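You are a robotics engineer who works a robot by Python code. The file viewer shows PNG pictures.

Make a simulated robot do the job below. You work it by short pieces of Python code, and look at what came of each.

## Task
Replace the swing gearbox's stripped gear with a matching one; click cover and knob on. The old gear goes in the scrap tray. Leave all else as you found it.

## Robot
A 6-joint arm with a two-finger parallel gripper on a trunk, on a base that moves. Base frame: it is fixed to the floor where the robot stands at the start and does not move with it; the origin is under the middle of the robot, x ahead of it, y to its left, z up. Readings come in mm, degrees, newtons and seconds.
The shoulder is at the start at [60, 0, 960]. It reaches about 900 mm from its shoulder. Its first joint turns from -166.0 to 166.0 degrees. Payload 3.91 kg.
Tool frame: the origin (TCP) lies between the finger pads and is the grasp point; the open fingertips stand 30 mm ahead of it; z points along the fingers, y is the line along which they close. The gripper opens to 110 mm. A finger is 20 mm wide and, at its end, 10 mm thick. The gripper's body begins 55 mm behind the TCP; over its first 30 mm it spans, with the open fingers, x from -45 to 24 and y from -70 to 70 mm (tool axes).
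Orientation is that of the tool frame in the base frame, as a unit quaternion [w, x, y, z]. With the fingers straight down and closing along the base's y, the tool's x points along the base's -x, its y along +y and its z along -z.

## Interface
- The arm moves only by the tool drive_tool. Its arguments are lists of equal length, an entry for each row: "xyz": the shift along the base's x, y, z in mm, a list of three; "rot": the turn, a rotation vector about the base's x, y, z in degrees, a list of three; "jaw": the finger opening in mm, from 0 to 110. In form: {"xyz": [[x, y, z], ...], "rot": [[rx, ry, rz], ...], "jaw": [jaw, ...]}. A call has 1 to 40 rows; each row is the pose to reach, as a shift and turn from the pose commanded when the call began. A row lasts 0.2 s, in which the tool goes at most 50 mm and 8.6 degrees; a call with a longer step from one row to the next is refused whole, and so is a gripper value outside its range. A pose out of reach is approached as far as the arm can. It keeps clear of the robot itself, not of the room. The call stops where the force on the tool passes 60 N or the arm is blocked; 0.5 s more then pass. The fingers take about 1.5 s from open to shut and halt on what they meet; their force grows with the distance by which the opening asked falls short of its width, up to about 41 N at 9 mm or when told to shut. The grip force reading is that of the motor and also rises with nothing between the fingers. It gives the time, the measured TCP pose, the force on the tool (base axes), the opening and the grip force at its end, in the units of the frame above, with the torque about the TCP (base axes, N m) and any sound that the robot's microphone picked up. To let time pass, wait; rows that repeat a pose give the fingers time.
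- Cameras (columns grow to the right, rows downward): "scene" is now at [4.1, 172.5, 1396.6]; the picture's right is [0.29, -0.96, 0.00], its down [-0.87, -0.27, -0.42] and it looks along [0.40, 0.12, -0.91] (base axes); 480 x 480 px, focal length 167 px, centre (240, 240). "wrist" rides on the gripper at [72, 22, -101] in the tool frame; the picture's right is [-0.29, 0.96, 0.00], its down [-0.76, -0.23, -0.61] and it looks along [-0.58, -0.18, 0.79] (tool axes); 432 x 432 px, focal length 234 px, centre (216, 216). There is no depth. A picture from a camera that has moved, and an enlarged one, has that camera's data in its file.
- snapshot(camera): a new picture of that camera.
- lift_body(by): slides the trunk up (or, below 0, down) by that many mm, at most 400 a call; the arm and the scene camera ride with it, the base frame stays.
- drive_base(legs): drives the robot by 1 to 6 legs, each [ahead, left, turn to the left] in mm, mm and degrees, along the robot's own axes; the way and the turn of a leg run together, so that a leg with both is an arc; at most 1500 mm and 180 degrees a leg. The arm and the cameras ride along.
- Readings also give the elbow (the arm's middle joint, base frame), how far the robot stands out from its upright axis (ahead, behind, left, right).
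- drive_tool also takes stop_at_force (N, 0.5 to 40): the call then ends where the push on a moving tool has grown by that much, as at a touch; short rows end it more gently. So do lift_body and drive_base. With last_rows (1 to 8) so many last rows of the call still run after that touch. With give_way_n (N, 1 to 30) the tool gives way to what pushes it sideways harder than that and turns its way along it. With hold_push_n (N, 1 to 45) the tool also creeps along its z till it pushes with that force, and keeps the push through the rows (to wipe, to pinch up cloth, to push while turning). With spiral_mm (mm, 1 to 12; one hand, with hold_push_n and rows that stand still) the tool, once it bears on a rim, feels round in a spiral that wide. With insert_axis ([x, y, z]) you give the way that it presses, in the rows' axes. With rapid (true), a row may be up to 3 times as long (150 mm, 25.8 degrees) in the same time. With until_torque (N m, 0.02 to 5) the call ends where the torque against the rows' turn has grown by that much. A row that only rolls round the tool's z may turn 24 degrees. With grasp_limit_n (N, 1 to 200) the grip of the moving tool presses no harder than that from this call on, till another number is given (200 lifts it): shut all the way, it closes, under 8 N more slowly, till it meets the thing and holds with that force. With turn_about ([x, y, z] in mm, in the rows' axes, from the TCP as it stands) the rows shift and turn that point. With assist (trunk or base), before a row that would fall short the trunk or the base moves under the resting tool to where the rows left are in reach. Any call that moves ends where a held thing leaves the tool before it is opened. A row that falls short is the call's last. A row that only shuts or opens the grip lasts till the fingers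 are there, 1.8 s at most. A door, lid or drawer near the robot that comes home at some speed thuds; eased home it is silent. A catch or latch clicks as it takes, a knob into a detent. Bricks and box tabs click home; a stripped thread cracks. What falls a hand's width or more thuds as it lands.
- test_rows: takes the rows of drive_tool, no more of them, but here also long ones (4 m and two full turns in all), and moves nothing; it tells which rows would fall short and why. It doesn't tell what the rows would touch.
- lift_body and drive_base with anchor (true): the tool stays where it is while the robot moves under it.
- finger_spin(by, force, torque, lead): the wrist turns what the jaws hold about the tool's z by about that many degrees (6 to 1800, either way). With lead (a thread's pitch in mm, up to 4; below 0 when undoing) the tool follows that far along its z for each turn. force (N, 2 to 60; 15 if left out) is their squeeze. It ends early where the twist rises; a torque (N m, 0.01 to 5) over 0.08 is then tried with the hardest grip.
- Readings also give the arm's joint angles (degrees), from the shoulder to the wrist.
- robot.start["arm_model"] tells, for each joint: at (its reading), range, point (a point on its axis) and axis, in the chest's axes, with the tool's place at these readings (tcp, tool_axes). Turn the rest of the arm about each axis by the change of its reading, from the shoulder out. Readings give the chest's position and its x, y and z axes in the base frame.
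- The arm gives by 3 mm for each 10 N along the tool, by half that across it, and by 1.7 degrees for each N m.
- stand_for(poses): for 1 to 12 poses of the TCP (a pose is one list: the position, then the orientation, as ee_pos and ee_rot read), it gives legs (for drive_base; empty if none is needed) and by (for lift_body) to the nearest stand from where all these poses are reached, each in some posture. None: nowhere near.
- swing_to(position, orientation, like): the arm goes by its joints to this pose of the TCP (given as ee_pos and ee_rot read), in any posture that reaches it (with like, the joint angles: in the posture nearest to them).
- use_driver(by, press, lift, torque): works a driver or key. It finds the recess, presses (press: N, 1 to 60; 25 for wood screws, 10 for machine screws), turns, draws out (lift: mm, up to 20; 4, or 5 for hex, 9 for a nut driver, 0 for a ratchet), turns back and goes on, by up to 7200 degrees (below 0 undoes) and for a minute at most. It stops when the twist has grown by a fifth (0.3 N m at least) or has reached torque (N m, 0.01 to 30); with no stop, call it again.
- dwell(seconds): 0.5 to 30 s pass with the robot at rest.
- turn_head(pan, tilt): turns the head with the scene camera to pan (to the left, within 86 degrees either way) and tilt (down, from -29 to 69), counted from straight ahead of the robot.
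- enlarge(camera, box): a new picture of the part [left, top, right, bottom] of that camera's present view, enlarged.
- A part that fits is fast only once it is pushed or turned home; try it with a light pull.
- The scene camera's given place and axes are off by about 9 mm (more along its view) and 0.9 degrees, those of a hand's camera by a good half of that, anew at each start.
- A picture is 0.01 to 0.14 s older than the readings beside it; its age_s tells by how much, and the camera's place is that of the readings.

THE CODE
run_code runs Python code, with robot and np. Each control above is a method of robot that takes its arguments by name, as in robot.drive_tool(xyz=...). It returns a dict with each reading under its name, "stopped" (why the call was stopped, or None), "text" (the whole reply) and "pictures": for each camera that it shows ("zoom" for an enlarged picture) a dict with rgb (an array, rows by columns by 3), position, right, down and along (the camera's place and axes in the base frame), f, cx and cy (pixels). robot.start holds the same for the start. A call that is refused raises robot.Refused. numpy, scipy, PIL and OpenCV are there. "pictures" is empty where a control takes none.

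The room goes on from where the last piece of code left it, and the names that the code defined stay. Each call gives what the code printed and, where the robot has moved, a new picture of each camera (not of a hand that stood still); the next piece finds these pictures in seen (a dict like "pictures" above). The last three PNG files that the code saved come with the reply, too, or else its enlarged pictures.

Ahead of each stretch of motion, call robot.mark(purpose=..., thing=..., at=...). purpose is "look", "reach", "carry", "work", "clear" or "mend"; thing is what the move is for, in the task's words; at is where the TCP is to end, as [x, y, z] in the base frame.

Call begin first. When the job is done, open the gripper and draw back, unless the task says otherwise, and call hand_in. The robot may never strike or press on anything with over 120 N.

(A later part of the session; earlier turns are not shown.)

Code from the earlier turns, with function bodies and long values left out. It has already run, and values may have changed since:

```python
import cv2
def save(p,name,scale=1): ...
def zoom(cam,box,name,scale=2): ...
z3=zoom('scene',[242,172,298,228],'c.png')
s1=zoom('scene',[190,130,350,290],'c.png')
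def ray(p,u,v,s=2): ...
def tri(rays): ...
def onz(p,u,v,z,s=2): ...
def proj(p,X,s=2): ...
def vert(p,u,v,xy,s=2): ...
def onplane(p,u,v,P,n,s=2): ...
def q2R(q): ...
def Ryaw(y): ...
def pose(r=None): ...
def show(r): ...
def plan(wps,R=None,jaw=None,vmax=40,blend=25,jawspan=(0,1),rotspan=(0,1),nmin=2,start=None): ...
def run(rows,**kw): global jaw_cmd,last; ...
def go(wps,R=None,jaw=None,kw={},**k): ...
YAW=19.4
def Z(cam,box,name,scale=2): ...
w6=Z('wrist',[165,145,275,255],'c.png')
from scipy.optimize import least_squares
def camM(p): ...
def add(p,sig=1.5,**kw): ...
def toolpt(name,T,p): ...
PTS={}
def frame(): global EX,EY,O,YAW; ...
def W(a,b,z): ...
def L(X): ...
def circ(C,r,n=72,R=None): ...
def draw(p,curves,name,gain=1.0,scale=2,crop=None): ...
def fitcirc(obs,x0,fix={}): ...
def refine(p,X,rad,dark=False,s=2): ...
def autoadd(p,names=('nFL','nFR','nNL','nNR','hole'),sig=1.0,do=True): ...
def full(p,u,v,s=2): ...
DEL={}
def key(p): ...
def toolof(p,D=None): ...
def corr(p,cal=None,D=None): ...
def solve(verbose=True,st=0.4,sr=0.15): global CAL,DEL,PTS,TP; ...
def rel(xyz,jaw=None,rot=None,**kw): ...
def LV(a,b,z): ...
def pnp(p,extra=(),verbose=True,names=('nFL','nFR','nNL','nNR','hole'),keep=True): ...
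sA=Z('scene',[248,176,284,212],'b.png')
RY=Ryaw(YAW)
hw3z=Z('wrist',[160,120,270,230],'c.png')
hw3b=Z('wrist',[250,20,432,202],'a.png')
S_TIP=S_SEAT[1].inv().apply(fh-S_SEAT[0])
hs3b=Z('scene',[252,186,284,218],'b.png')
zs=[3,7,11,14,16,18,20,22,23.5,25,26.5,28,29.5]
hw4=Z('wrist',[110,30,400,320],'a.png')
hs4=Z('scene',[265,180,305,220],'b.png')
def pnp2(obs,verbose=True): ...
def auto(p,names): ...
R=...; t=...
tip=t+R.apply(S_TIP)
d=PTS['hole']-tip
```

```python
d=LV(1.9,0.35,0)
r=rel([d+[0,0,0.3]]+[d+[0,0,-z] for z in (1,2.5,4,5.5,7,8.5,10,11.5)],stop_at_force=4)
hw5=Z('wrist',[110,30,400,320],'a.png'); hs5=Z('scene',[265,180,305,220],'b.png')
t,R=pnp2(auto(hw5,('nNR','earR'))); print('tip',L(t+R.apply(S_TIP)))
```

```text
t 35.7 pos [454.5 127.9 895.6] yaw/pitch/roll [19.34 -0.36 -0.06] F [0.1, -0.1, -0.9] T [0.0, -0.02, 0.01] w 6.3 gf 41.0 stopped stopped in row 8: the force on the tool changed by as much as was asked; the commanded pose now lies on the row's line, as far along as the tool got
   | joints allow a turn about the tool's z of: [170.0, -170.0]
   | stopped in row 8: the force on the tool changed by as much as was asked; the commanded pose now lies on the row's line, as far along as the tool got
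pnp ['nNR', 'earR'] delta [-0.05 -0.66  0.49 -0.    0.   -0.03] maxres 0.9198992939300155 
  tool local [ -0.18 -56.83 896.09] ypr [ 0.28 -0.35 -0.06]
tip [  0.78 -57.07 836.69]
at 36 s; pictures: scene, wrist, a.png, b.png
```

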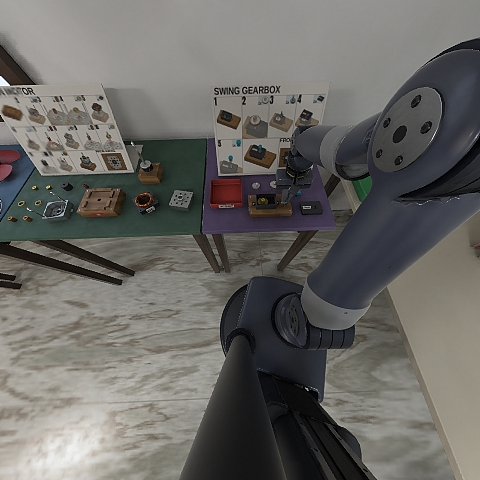

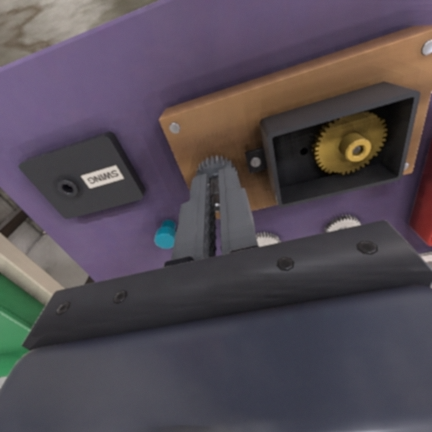

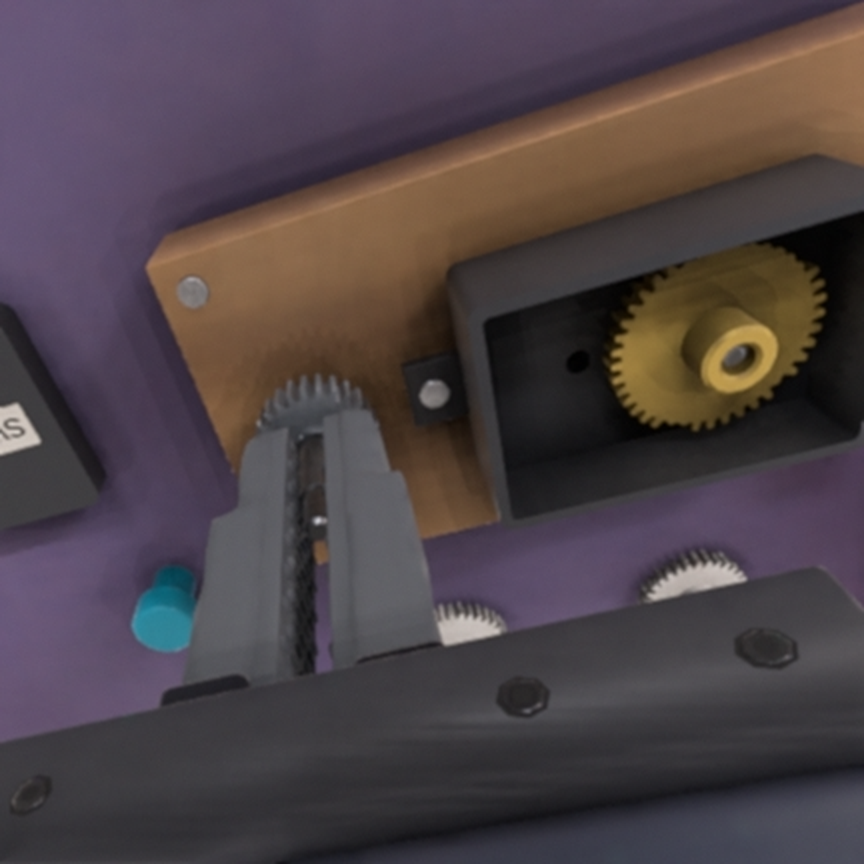

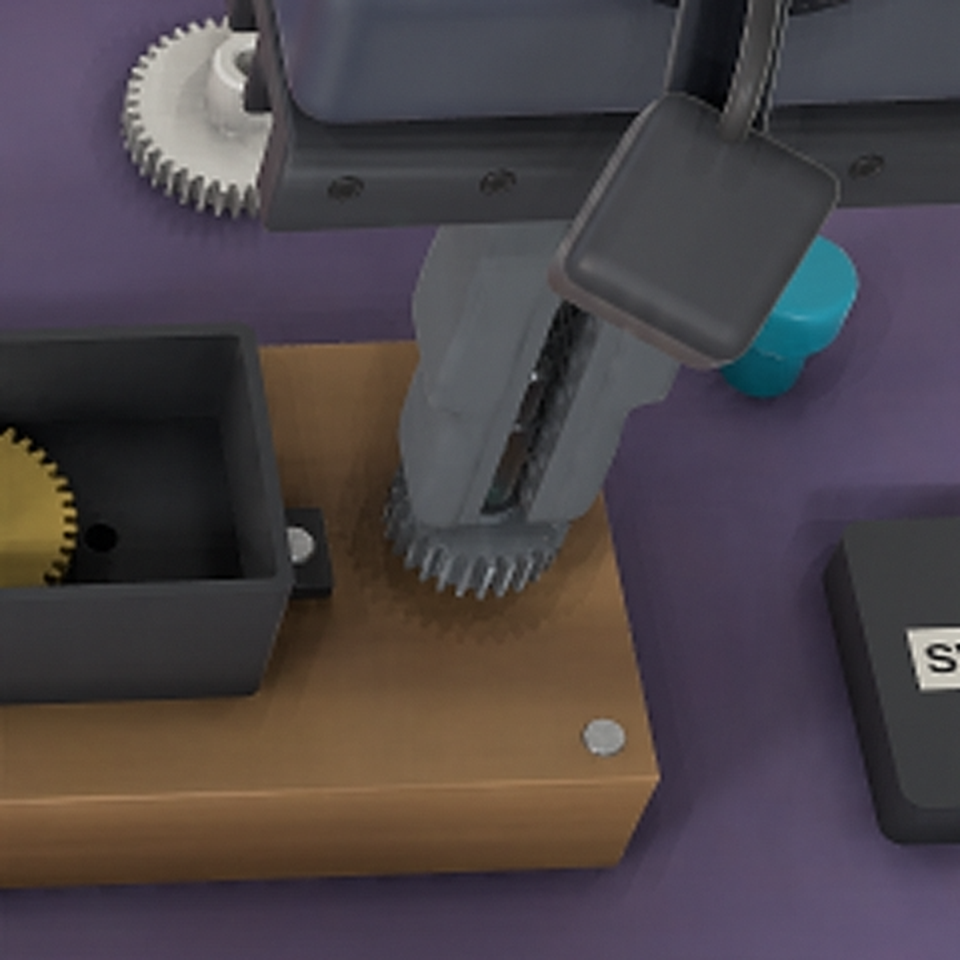

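```python
S_PARK=(t,R)
robot.mark(purpose='clear',thing='shaft',at=(pose()[0]+[0,0,35]).tolist())
r=rel([[0,0,0]],jaw=20)
GP=PTS['pin'].copy()
robot.mark(purpose='reach',thing='stripped gear',at=[GP[0],GP[1],891.5])
p=pose()[0]
r=go([p+[0,0,48],[GP[0],GP[1],943],[GP[0],GP[1],904]],RY,20,blend=[18,30],vmax=26)
gw1=Z('wrist',[60,30,340,310],'a.png'); gs1=Z('scene',[245,175,295,225],'b.png'); gw1z=Z('wrist',[160,120,290,250],'c.png')
t,R=pnp2(auto(gw1,('nNR','nNL','nFL','earR','earL')))
```

```text
t 36.2 pos [454.  128.3 895.1] yaw/pitch/roll [19.23 -0.25 -0.07] F [0.4, 0.1, 0.7] T [0.05, -0.02, 0.0] w 20.7 gf 0.1 stopped None
   | mean force: [0.09, -0.12, -0.04]
   | joints allow a turn about the tool's z of: [170.0, -170.0]
t 38.4 pos [427.5 207.4 905. ] yaw/pitch/roll [19.34 -0.32  0.17] F [0.6, -1.3, 0.1] T [-0.02, 0.01, 0.0] w 20.7 gf 0.1 stopped None
   | joints allow a turn about the tool's z of: [160.0, -180.0]
pnp ['nNL', 'nFL', 'earL'] delta [-0.18 -0.07 -0.22 -0.01  0.    0.02] maxres 0.2696542992188711 
  tool local [  0.28  27.74 904.78] ypr [ 0.33 -0.32  0.16]
at 38 s; pictures: scene, wrist, a.png, b.png, c.png
```

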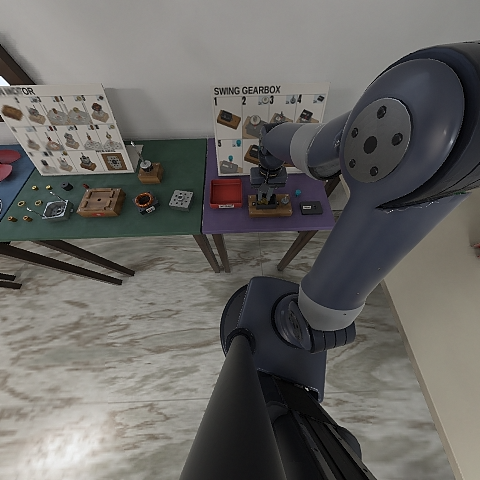

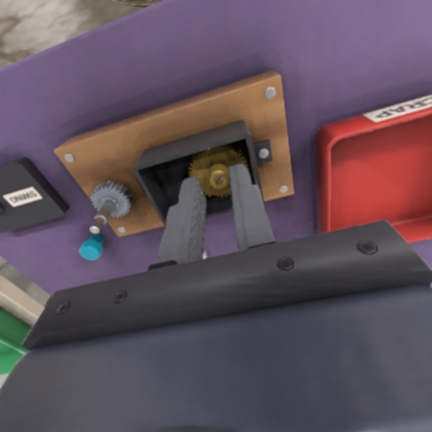

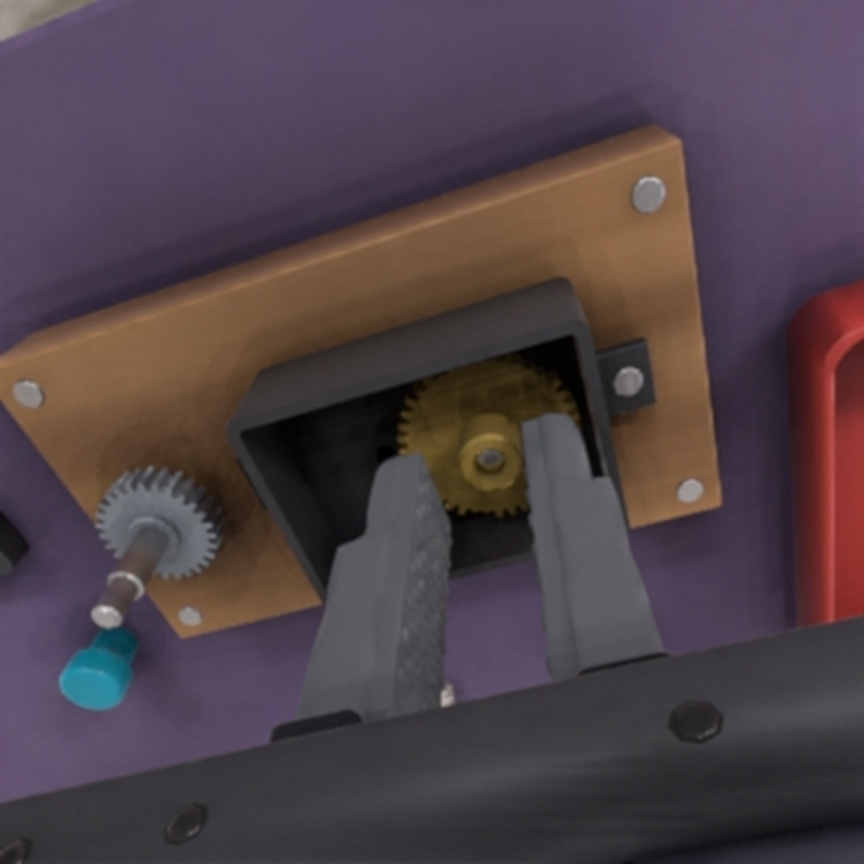

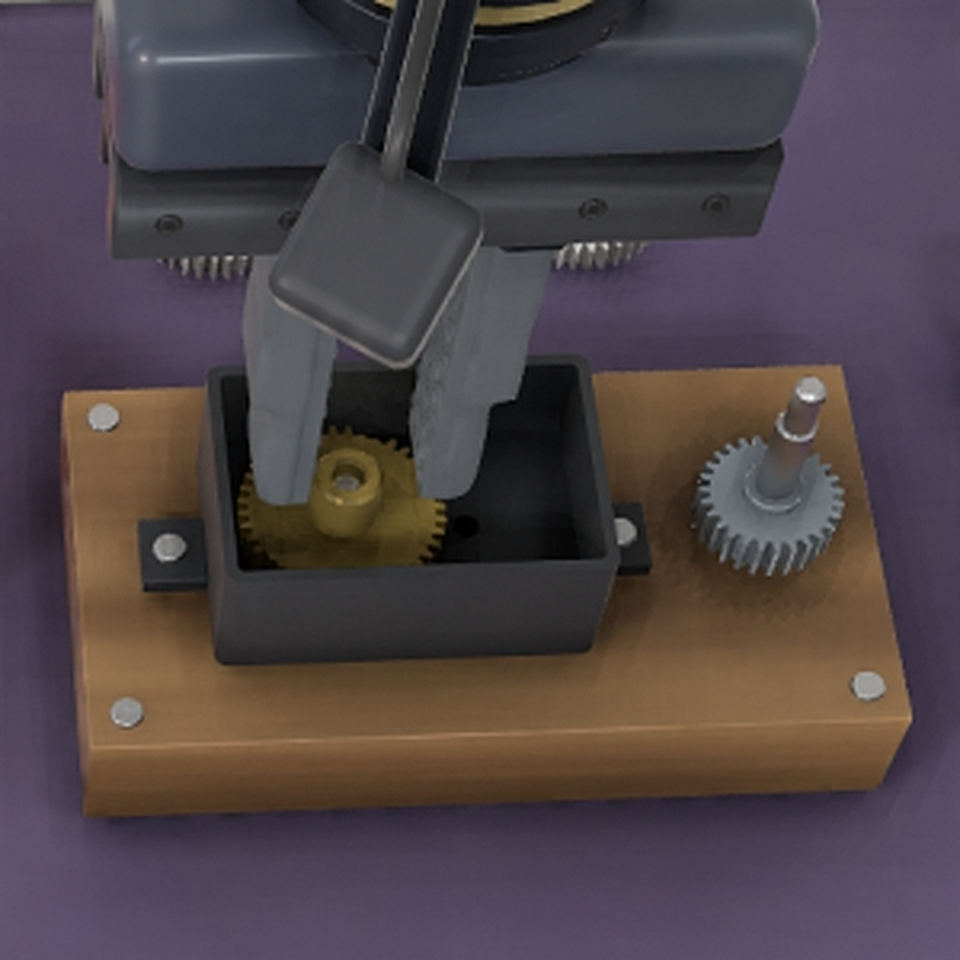

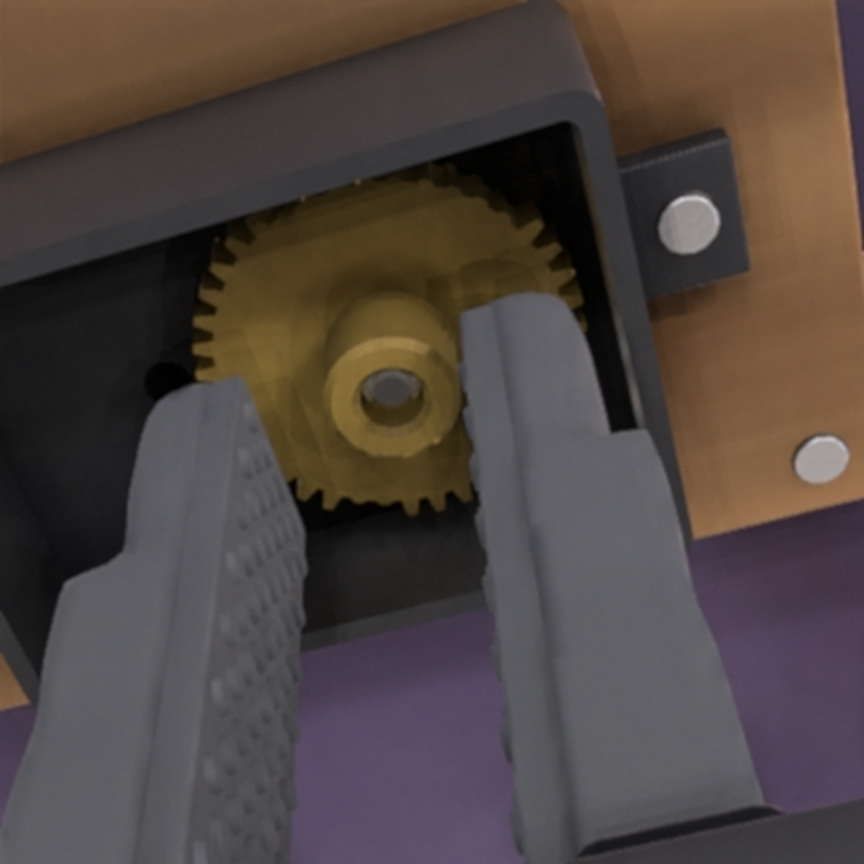

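```python
d=W(0.3,29.3,892)-t; print(d)
dd=d.copy(); dd[2]=0
r=rel([dd*min(1,f*2.5)+[0,0,d[2]*f] for f in (0.2,0.45,0.7,0.9,1.0)],stop_at_force=6)
gw2=Z('wrist',[50,30,330,310],'a.png'); t,R=pnp2(auto(gw2,('nNR','nNL','nFL','earL')))
if r['stopped'] is None and abs(L(t)[1]-29.3)<1.2 and t[2]<894:
    r=rel([[0,0,0]],jaw=0)
    gw3=Z('wrist',[50,30,330,310],'a.png'); gw3z=Z('wrist',[160,120,290,250],'c.png'); gs3=Z('scene',[245,175,295,225],'b.png')
    G_SEAT=pnp2(auto(gw3,('nNR','nNL','nFL','earL')))
```

```text
[ -0.49   1.48 -12.78]
t 39.7 pos [426.4 208.7 891.6] yaw/pitch/roll [19.34 -0.32  0.17] F [-0.5, -0.2, -0.4] T [0.07, -0.01, 0.07] w 20.7 gf 0.0 stopped None
   | joints allow a turn about the tool's z of: [160.0, -180.0]
pnp ['nNL', 'nFL', 'earL'] delta [-0.53  0.97  0.19  0.02  0.    0.  ] maxres 0.3773914754626162 
  tool local [ -0.32  30.42 891.79] ypr [ 0.31 -0.31  0.19]
t 40.5 pos [425.6 209.3 891.6] yaw/pitch/roll [19.34 -0.21  0.15] F [0.4, -0.9, 0.0] T [-0.02, -0.03, 0.04] w 12.7 gf 41.1 stopped None
   | mean force: [0.03, -0.5, 0.13]
   | joints allow a turn about the tool's z of: [160.0, -180.0]
pnp ['nNL', 'nFL', 'earL'] delta [ 0.22 -0.41 -0.02 -0.01 -0.01  0.01] maxres 0.2595707920202983 
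  tool local [ -0.62  29.7  891.58] ypr [ 0.32 -0.21  0.14]
at 41 s; pictures: scene, wrist, a.png, c.png, b.png
```

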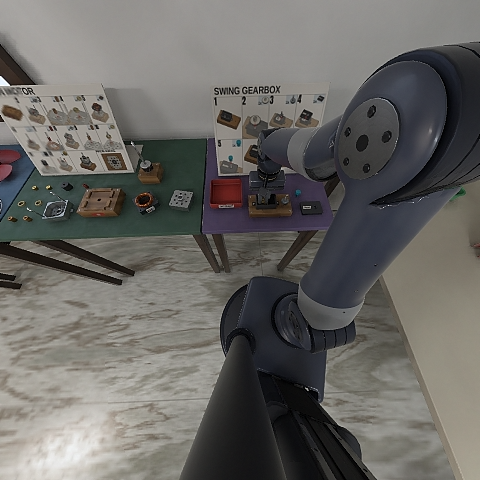

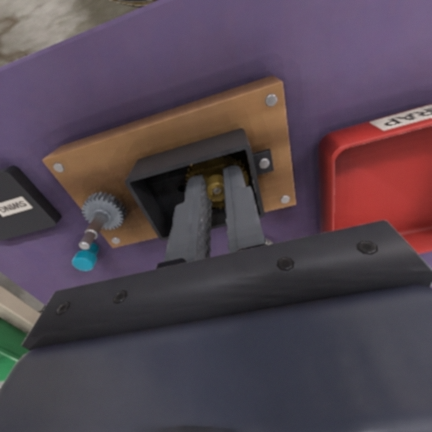

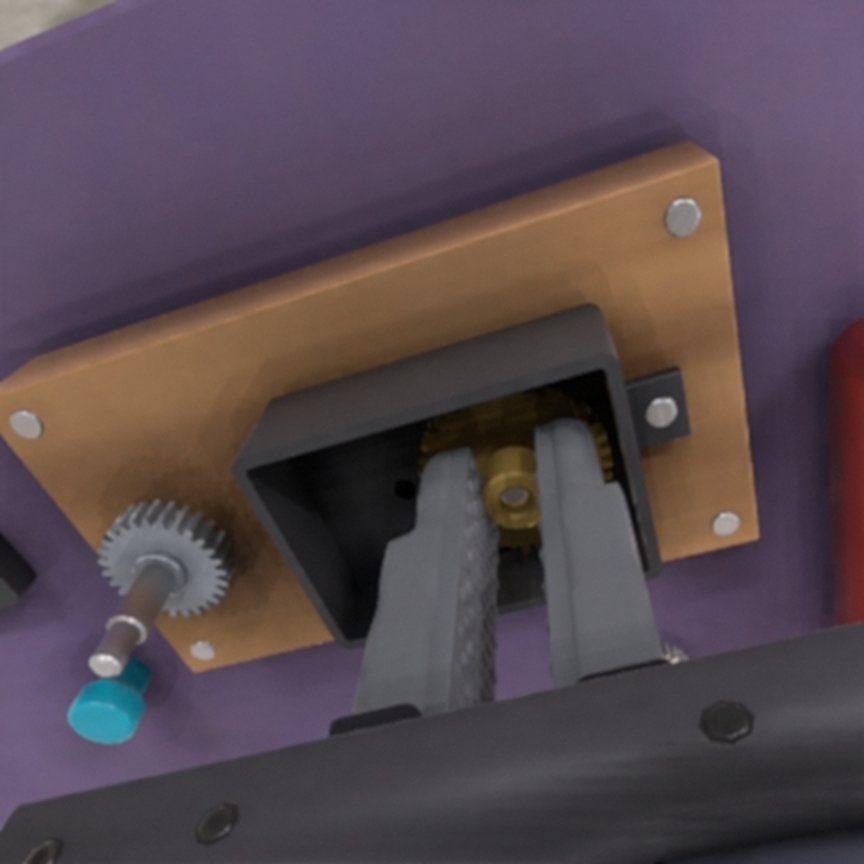

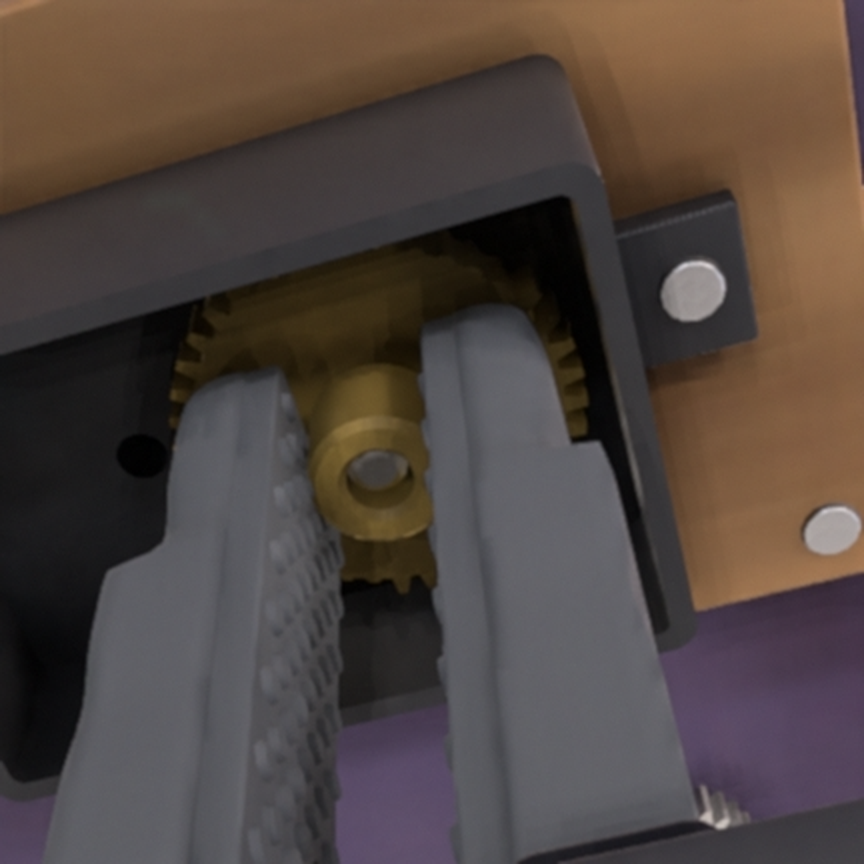

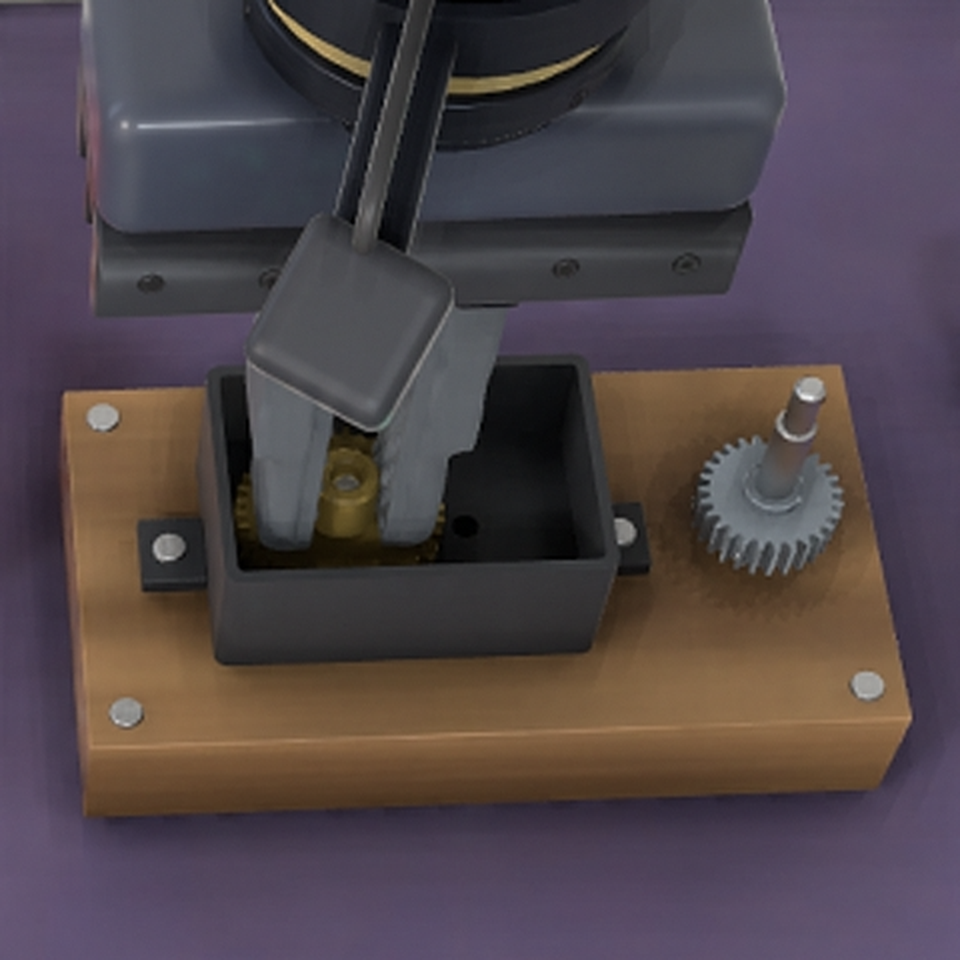

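```python
q=corr(s1)
rimz=onplane(q,215,440,W(4.5,0,0),EX)[2]; print('rim z',rimz)
cs=[L(onz(q,*uv,rimz)) for uv in ((120,443),(313,436),(124,298),(305,293))]; print(cs)
c=np.mean(cs,0); TR=W(c[0]-5,c[1]-8,860); print(L(TR))
robot.mark(purpose='carry',thing='stripped gear',at=TR.tolist())
p=pose()[0]
# slow off the pin, then flowing over to the tray
a=dict(xyz=[[0,0,z] for z in (2,5.5,10,16,24)],rot=[[0,0,0]]*5,jaw=[0]*5)
b=plan([p+[0,0,48],[TR[0],TR[1],p[2]+48],TR+[0,0,9]],None,blend=[22,45],vmax=38,start=p+[0,0,24])
rows=dict(xyz=a['xyz']+(np.array(b['xyz'])+[0,0,24]).tolist()[1:],rot=a['rot']+b['rot'][1:],jaw=a['jaw']+b['jaw'][1:])
print(np.round(np.linalg.norm(np.diff(np.array(rows['xyz']),axis=0),axis=1),1))
r=run(rows)
if r['stopped'] is None:
    r=rel([[0,0,-z] for z in np.arange(2,17,2)],stop_at_force=3)
print(L(pose()[0]))
tw1=Z('wrist',[60,30,360,330],'a.png'); ts1=Z('scene',[205,160,285,240],'b.png')
```

```text
rim z 850.7153767811689
[array([  4.82, 234.09, 850.72]), array([  4.89, 108.28, 850.72]), array([129.84, 235.93, 850.72]), array([128.67, 108.52, 850.72])]
[ 62.06 163.71 860.  ]
[ 3.5  4.5  6.   8.  25.4 28.7 34.2 36.  33.1 28.4 19.9  7.4]
t 43.6 pos [442.  356.2 868.1] yaw/pitch/roll [19.34 -0.21  0.15] F [1.1, 0.8, -0.3] T [0.04, -0.01, -0.04] w 12.7 gf 40.8 stopped None
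   | joints allow a turn about the tool's z of: [140.0, -190.0]
t 45.4 pos [442.4 356.2 859.8] yaw/pitch/roll [19.34 -0.21  0.15] F [0.9, 0.3, -0.3] T [0.02, -0.03, 0.04] w 12.7 gf 41.1 stopped stopped in row 7: the force on the tool changed by as much as was asked; the commanded pose now lies on the row's line, as far along as the tool got
   | joints allow a turn about the tool's z of: [140.0, -190.0]
   | stopped in row 7: the force on the tool changed by as much as was asked; the commanded pose now lies on the row's line, as far along as the tool got
[ 63.08 163.55 859.8 ]
at 45 s; pictures: scene, wrist, a.png, b.png
```

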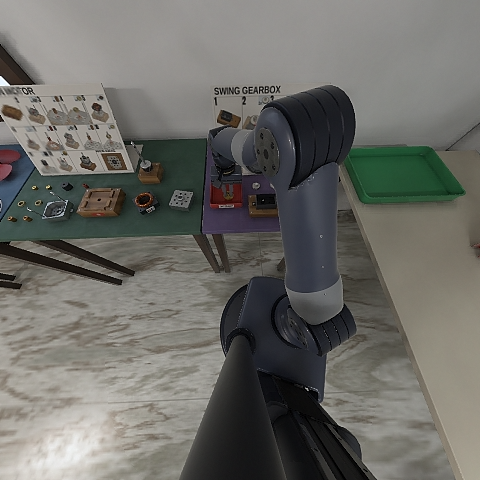

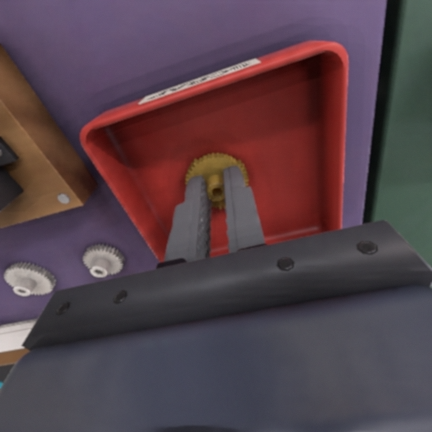

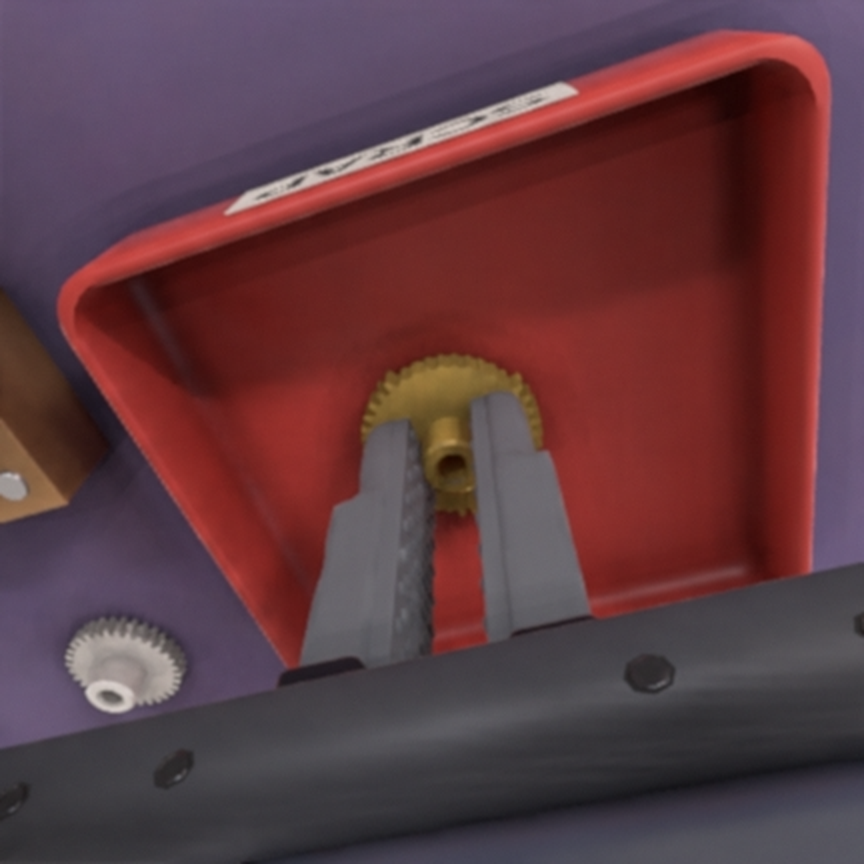

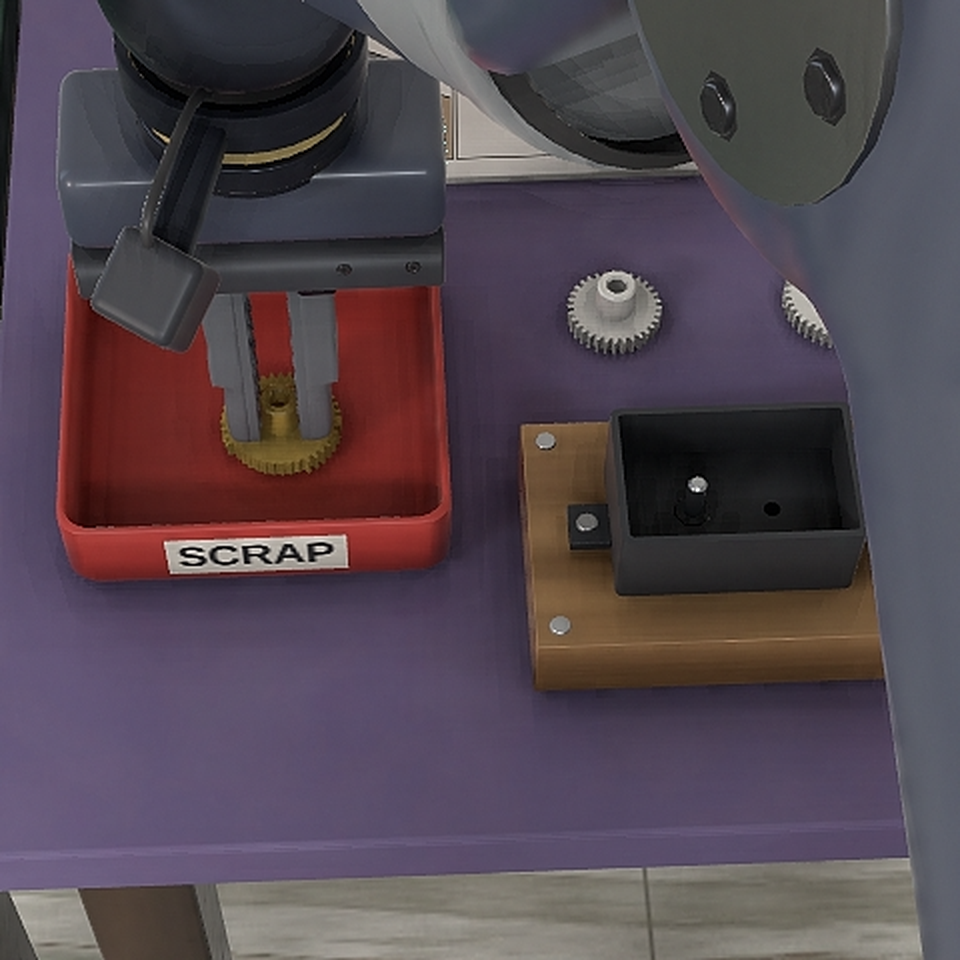

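```python
def teeth(p,C,r,lo=20,hi=60,ch=0,mask=None):
    q=corr(p); th=np.linspace(0,2*np.pi,1440,endpoint=False)
    img=p['rgb'][:,:,ch].astype(np.float32)
    prof=0
    for rr in (r-1.2,r-0.8,r-0.4):
        X=C+np.outer(np.cos(th),EX)*rr+np.outer(np.sin(th),EY)*rr
        uv=np.array([proj(q,x,1) for x in X])-0.5
        prof=prof+cv2.remap(img,uv[:,0].astype(np.float32)[None],uv[:,1].astype(np.float32)[None],cv2.INTER_LINEAR)[0]
    if mask is not None:
        m=mask(np.degrees(th)); prof=(prof-prof[m].mean())*m
    F=np.fft.rfft(prof-prof.mean()); k=lo+np.argsort(-np.abs(F[lo:hi]))[:3]
    return k,np.abs(F[k]).round(),np.degrees(-np.angle(F[k[0]]))/k[0]
print('old',teeth(hw3b,W(0,29.4,859.8),21),teeth(hs3b,W(0,29.4,859.8),21))
print('large',teeth(w6,W(115,-39.1,825.3),21),teeth(sA,W(115,-39.1,825.3),21))
print('small',teeth(sA,W(113,43.5,825.3),17))
zb0=dict(z3); zb0.update(f=615.4,cx=129.2,cy=646.2); q=corr(zb0)
for zt in (1050,1100,1150): print(L(onz(q,40,157,zt)),L(onz(q,922,127,zt)))
tw2=Z('wrist',[0,230,130,320],'a.png')
```

```text
old (array([40, 41, 38]), array([58480., 37911., 25658.], dtype=float32), np.float64(-0.0754314124584198)) (array([40, 41, 39]), array([54226., 22762., 22146.], dtype=float32), np.float64(-0.07042238712310792))
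large (array([41, 39, 40]), array([40606., 38319., 29969.], dtype=float32), np.float64(0.8230260523354135)) (array([40, 41, 39]), array([61440., 55116., 36273.], dtype=float32), np.float64(1.0923450469970704))
small (array([32, 33, 31]), array([68343., 48252., 21917.], dtype=float32), np.float64(-3.5778915882110596))
[ 404.75  213.26 1050.  ] [ 408.78 -247.49 1050.  ]
[ 283.53  200.45 1100.  ] [ 286.96 -190.94 1100.  ]
[ 162.31  187.65 1150.  ] [ 165.14 -134.38 1150.  ]
at 45 s; pictures: a.png
```

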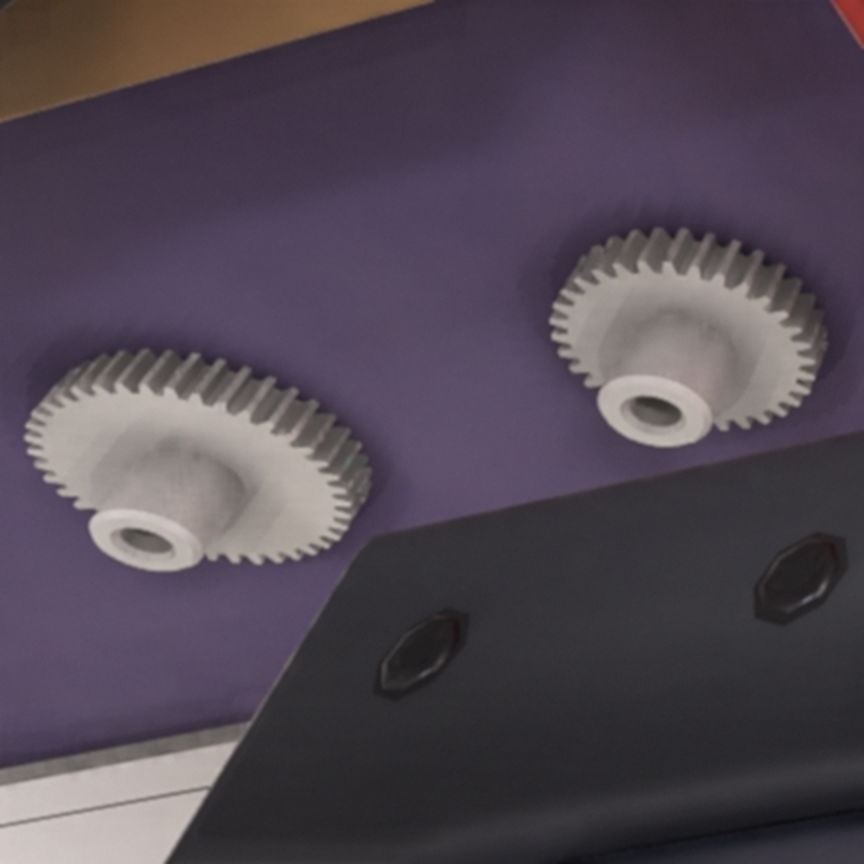

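```python
add(tw2,2,gR=(146,539),gL=(655,410)); add(tw1,1.5,nFL=(11,486)); add(ts1,2,T_s3=(344,269),T_s4=(413,267),gL=(617,285),pin=(698,485),nFL=(545,440),nNL=(560,625),earL=(587,522),fh=(772,509))
solve(False,st=0.6,sr=0.1)
for k in ('pin','fh','hole','gR','gL'): print(k,L(PTS[k]))
RY=Ryaw(YAW)
robot.mark(purpose='clear',thing='stripped gear',at=(pose()[0]+[0,0,30]).tolist())
r=rel([[0,0,0]],jaw=26)
G=PTS['gR'].copy(); G[2]=857
robot.mark(purpose='reach',thing='matching gear',at=G.tolist())
p=pose()[0]
r=go([p+[0,0,52],[G[0],G[1],908],G+[0,0,4]],RY,26,blend=[28,38],vmax=38)
nw1=Z('wrist',[160,120,290,250],'a.png'); nw1b=Z('wrist',[130,0,432,302],'c.png'); ns1=Z('scene',[250,160,300,210],'b.png')
```

```text
cost 46.01346818028168 
CAL {'wrist': array([-2.88,  0.54, -5.48, -0.12,  0.34,  0.36]), 'scene': array([ 4.89, -3.91, 17.74, -0.29, -0.36,  0.36])} 
sd [0.24 0.56 0.87 0.13 0.09 0.05 1.07 1.52 1.48 0.13 0.09 0.08] 
T [ 45.85  25.16  22.81 -63.03   9.63  30.1    0.82]
O [436.12 181.     0.  ] yaw 19.03050728379339
pin [  0.04  29.32 867.68]
fh [  0.28   3.33 852.34]
hole [  0.12 -57.49 844.32]
gR [115.79 -39.29 835.01]
gL [112.82  43.47 834.96]
t 46.0 pos [443.2 356.4 860.6] yaw/pitch/roll [19.23 -0.21  0.15] F [-0.1, -0.1, 0.7] T [0.01, 0.0, 0.0] w 25.7 gf 0.0 stopped None
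   | mean force: [-0.23, 0.19, -0.12]
   | joints allow a turn about the tool's z of: [140.0, -190.0]
t 48.8 pos [558.2 179.6 861.7] yaw/pitch/roll [18.89  0.36  0.06] F [-0.1, 0.1, 0.2] T [0.02, 0.0, -0.01] w 25.7 gf 0.2 stopped None
   | joints allow a turn about the tool's z of: [170.0, -170.0]
at 49 s; pictures: scene, wrist, a.png, c.png, b.png
```

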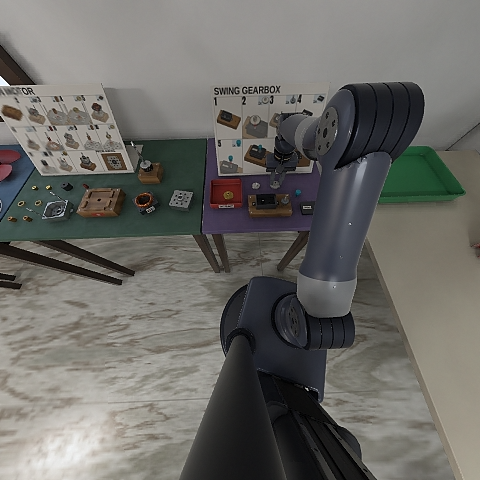

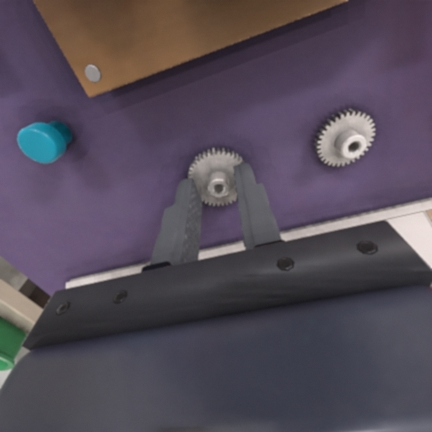

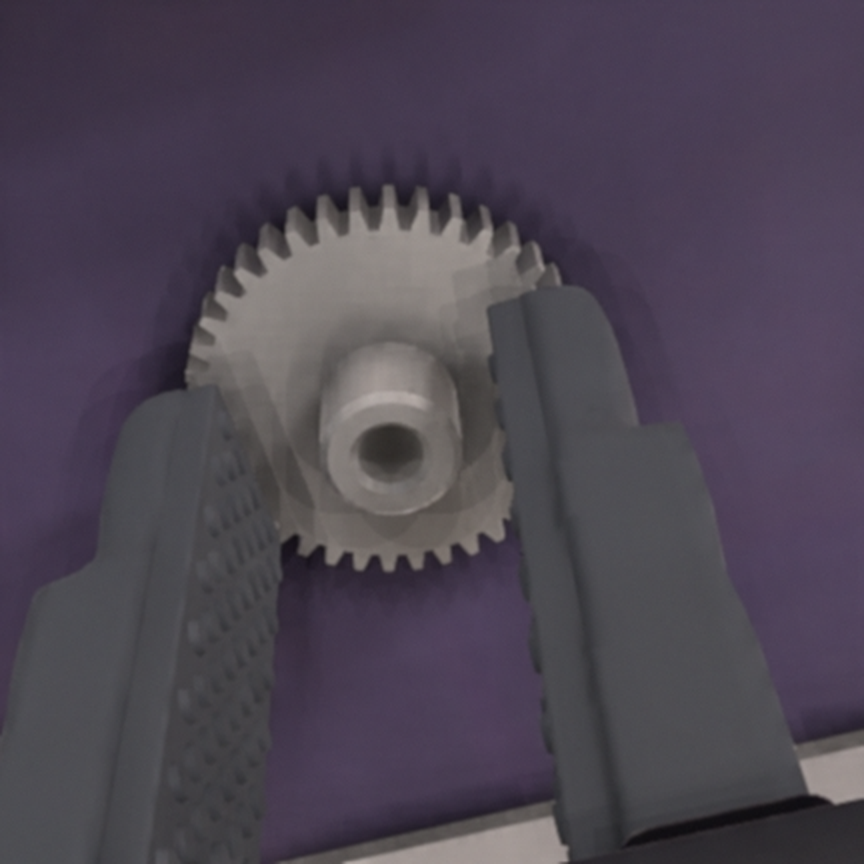

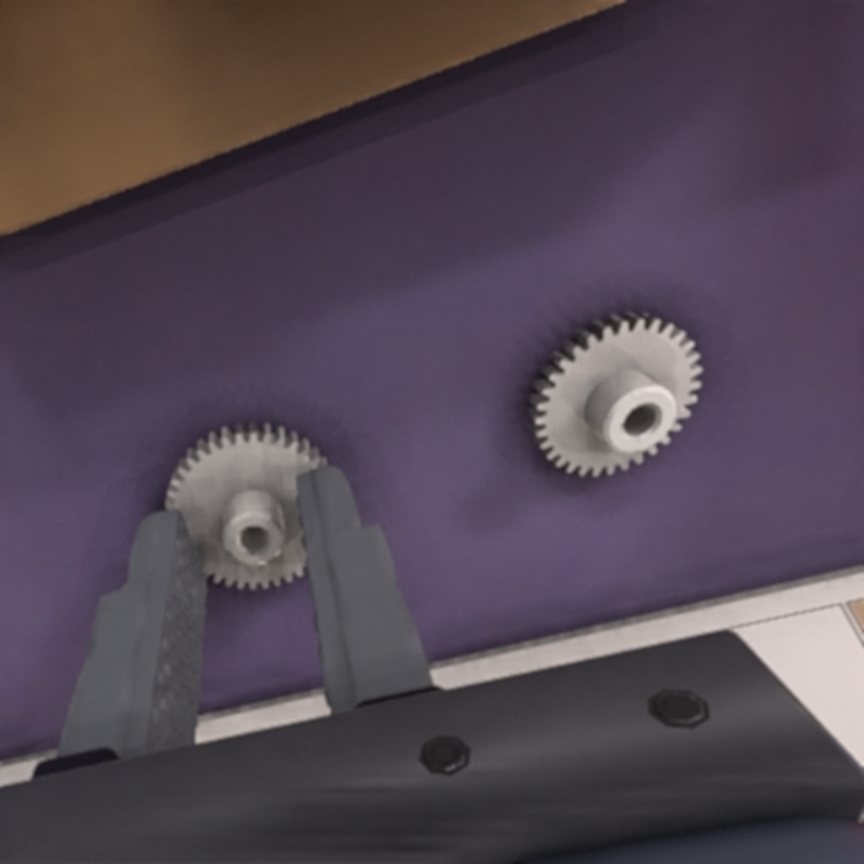

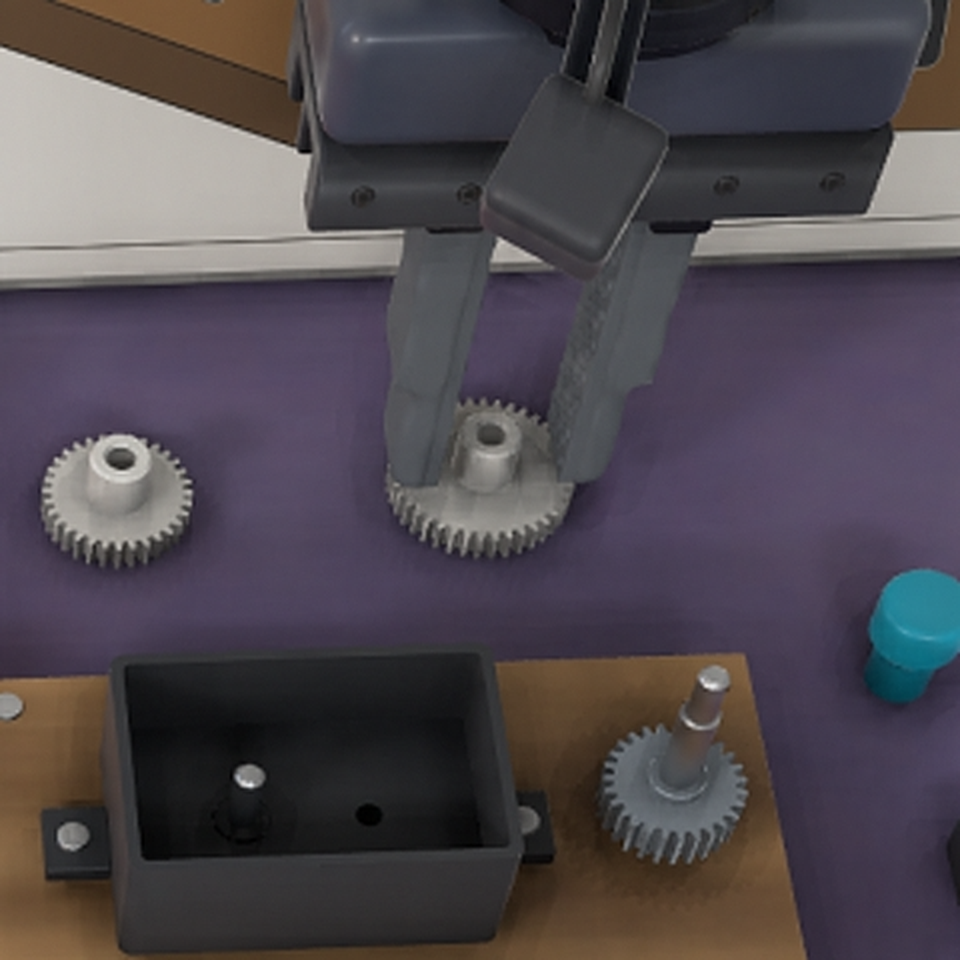

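```python
nw1c=Z('wrist',[50,30,150,130],'c.png'); autoadd(nw1c,('nFR',))
add(nw1,2,gR=(391,456)); add(nw1b,1.5,gL=(641,418)); add(ns1,2,gR=(491,435),gL=(120,458),T_s1=(362,196),T_s2=(469,193),T_s3=(726,186),T_s4=(832,183),pin=(249,776),fh=(369,815),earL=(72,836))
solve(False,st=0.6,sr=0.1)
for k in ('pin','fh','hole','gR','gL'): print(k,L(PTS[k]))
t,R=toolof(nw1); print(L(t))
G=PTS['gR'].copy(); G[2]=857.0+(PTS['gR'][2]-835.2); d=G-t; print(d)
r=rel([d*0.6,d,d],jaw=[22,18,0])
nw2=Z('wrist',[160,120,290,250],'a.png'); ns2=Z('scene',[255,165,295,205],'b.png'); nw2c=Z('wrist',[50,30,150,130],'c.png')
```

```text
nFR [367.6 375.5] pred diff [-14.86   1.02]
cost 49.98163859615832 
CAL {'wrist': array([-2.86,  0.5 , -5.43, -0.13,  0.33,  0.36]), 'scene': array([ 4.8 , -3.89, 17.94, -0.29, -0.35,  0.37])} 
sd [0.23 0.55 0.86 0.12 0.09 0.05 1.04 1.44 1.46 0.12 0.08 0.07] 
T [ 45.85  25.16  22.79 -62.98   9.63  30.1    0.82]
O [436.15 180.93   0.  ] yaw 19.02042533053104
pin [  0.16  29.34 867.33]
fh [  0.29   3.29 852.32]
hole [  0.12 -57.49 844.32]
gR [116.05 -39.44 834.85]
gL [112.73  43.51 835.03]
[115.13 -40.52 861.48]
[ 0.52  1.33 -4.83]
t 50.0 pos [559.9 182.3 855.9] yaw/pitch/roll [18.89  0.45 -0.08] F [-0.1, -0.3, -0.1] T [-0.05, -0.01, 0.05] w 12.3 gf 41.0 stopped None
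   | joints allow a turn about the tool's z of: [170.0, -170.0]
at 50 s; pictures: scene, wrist, a.png, b.png, c.png
```

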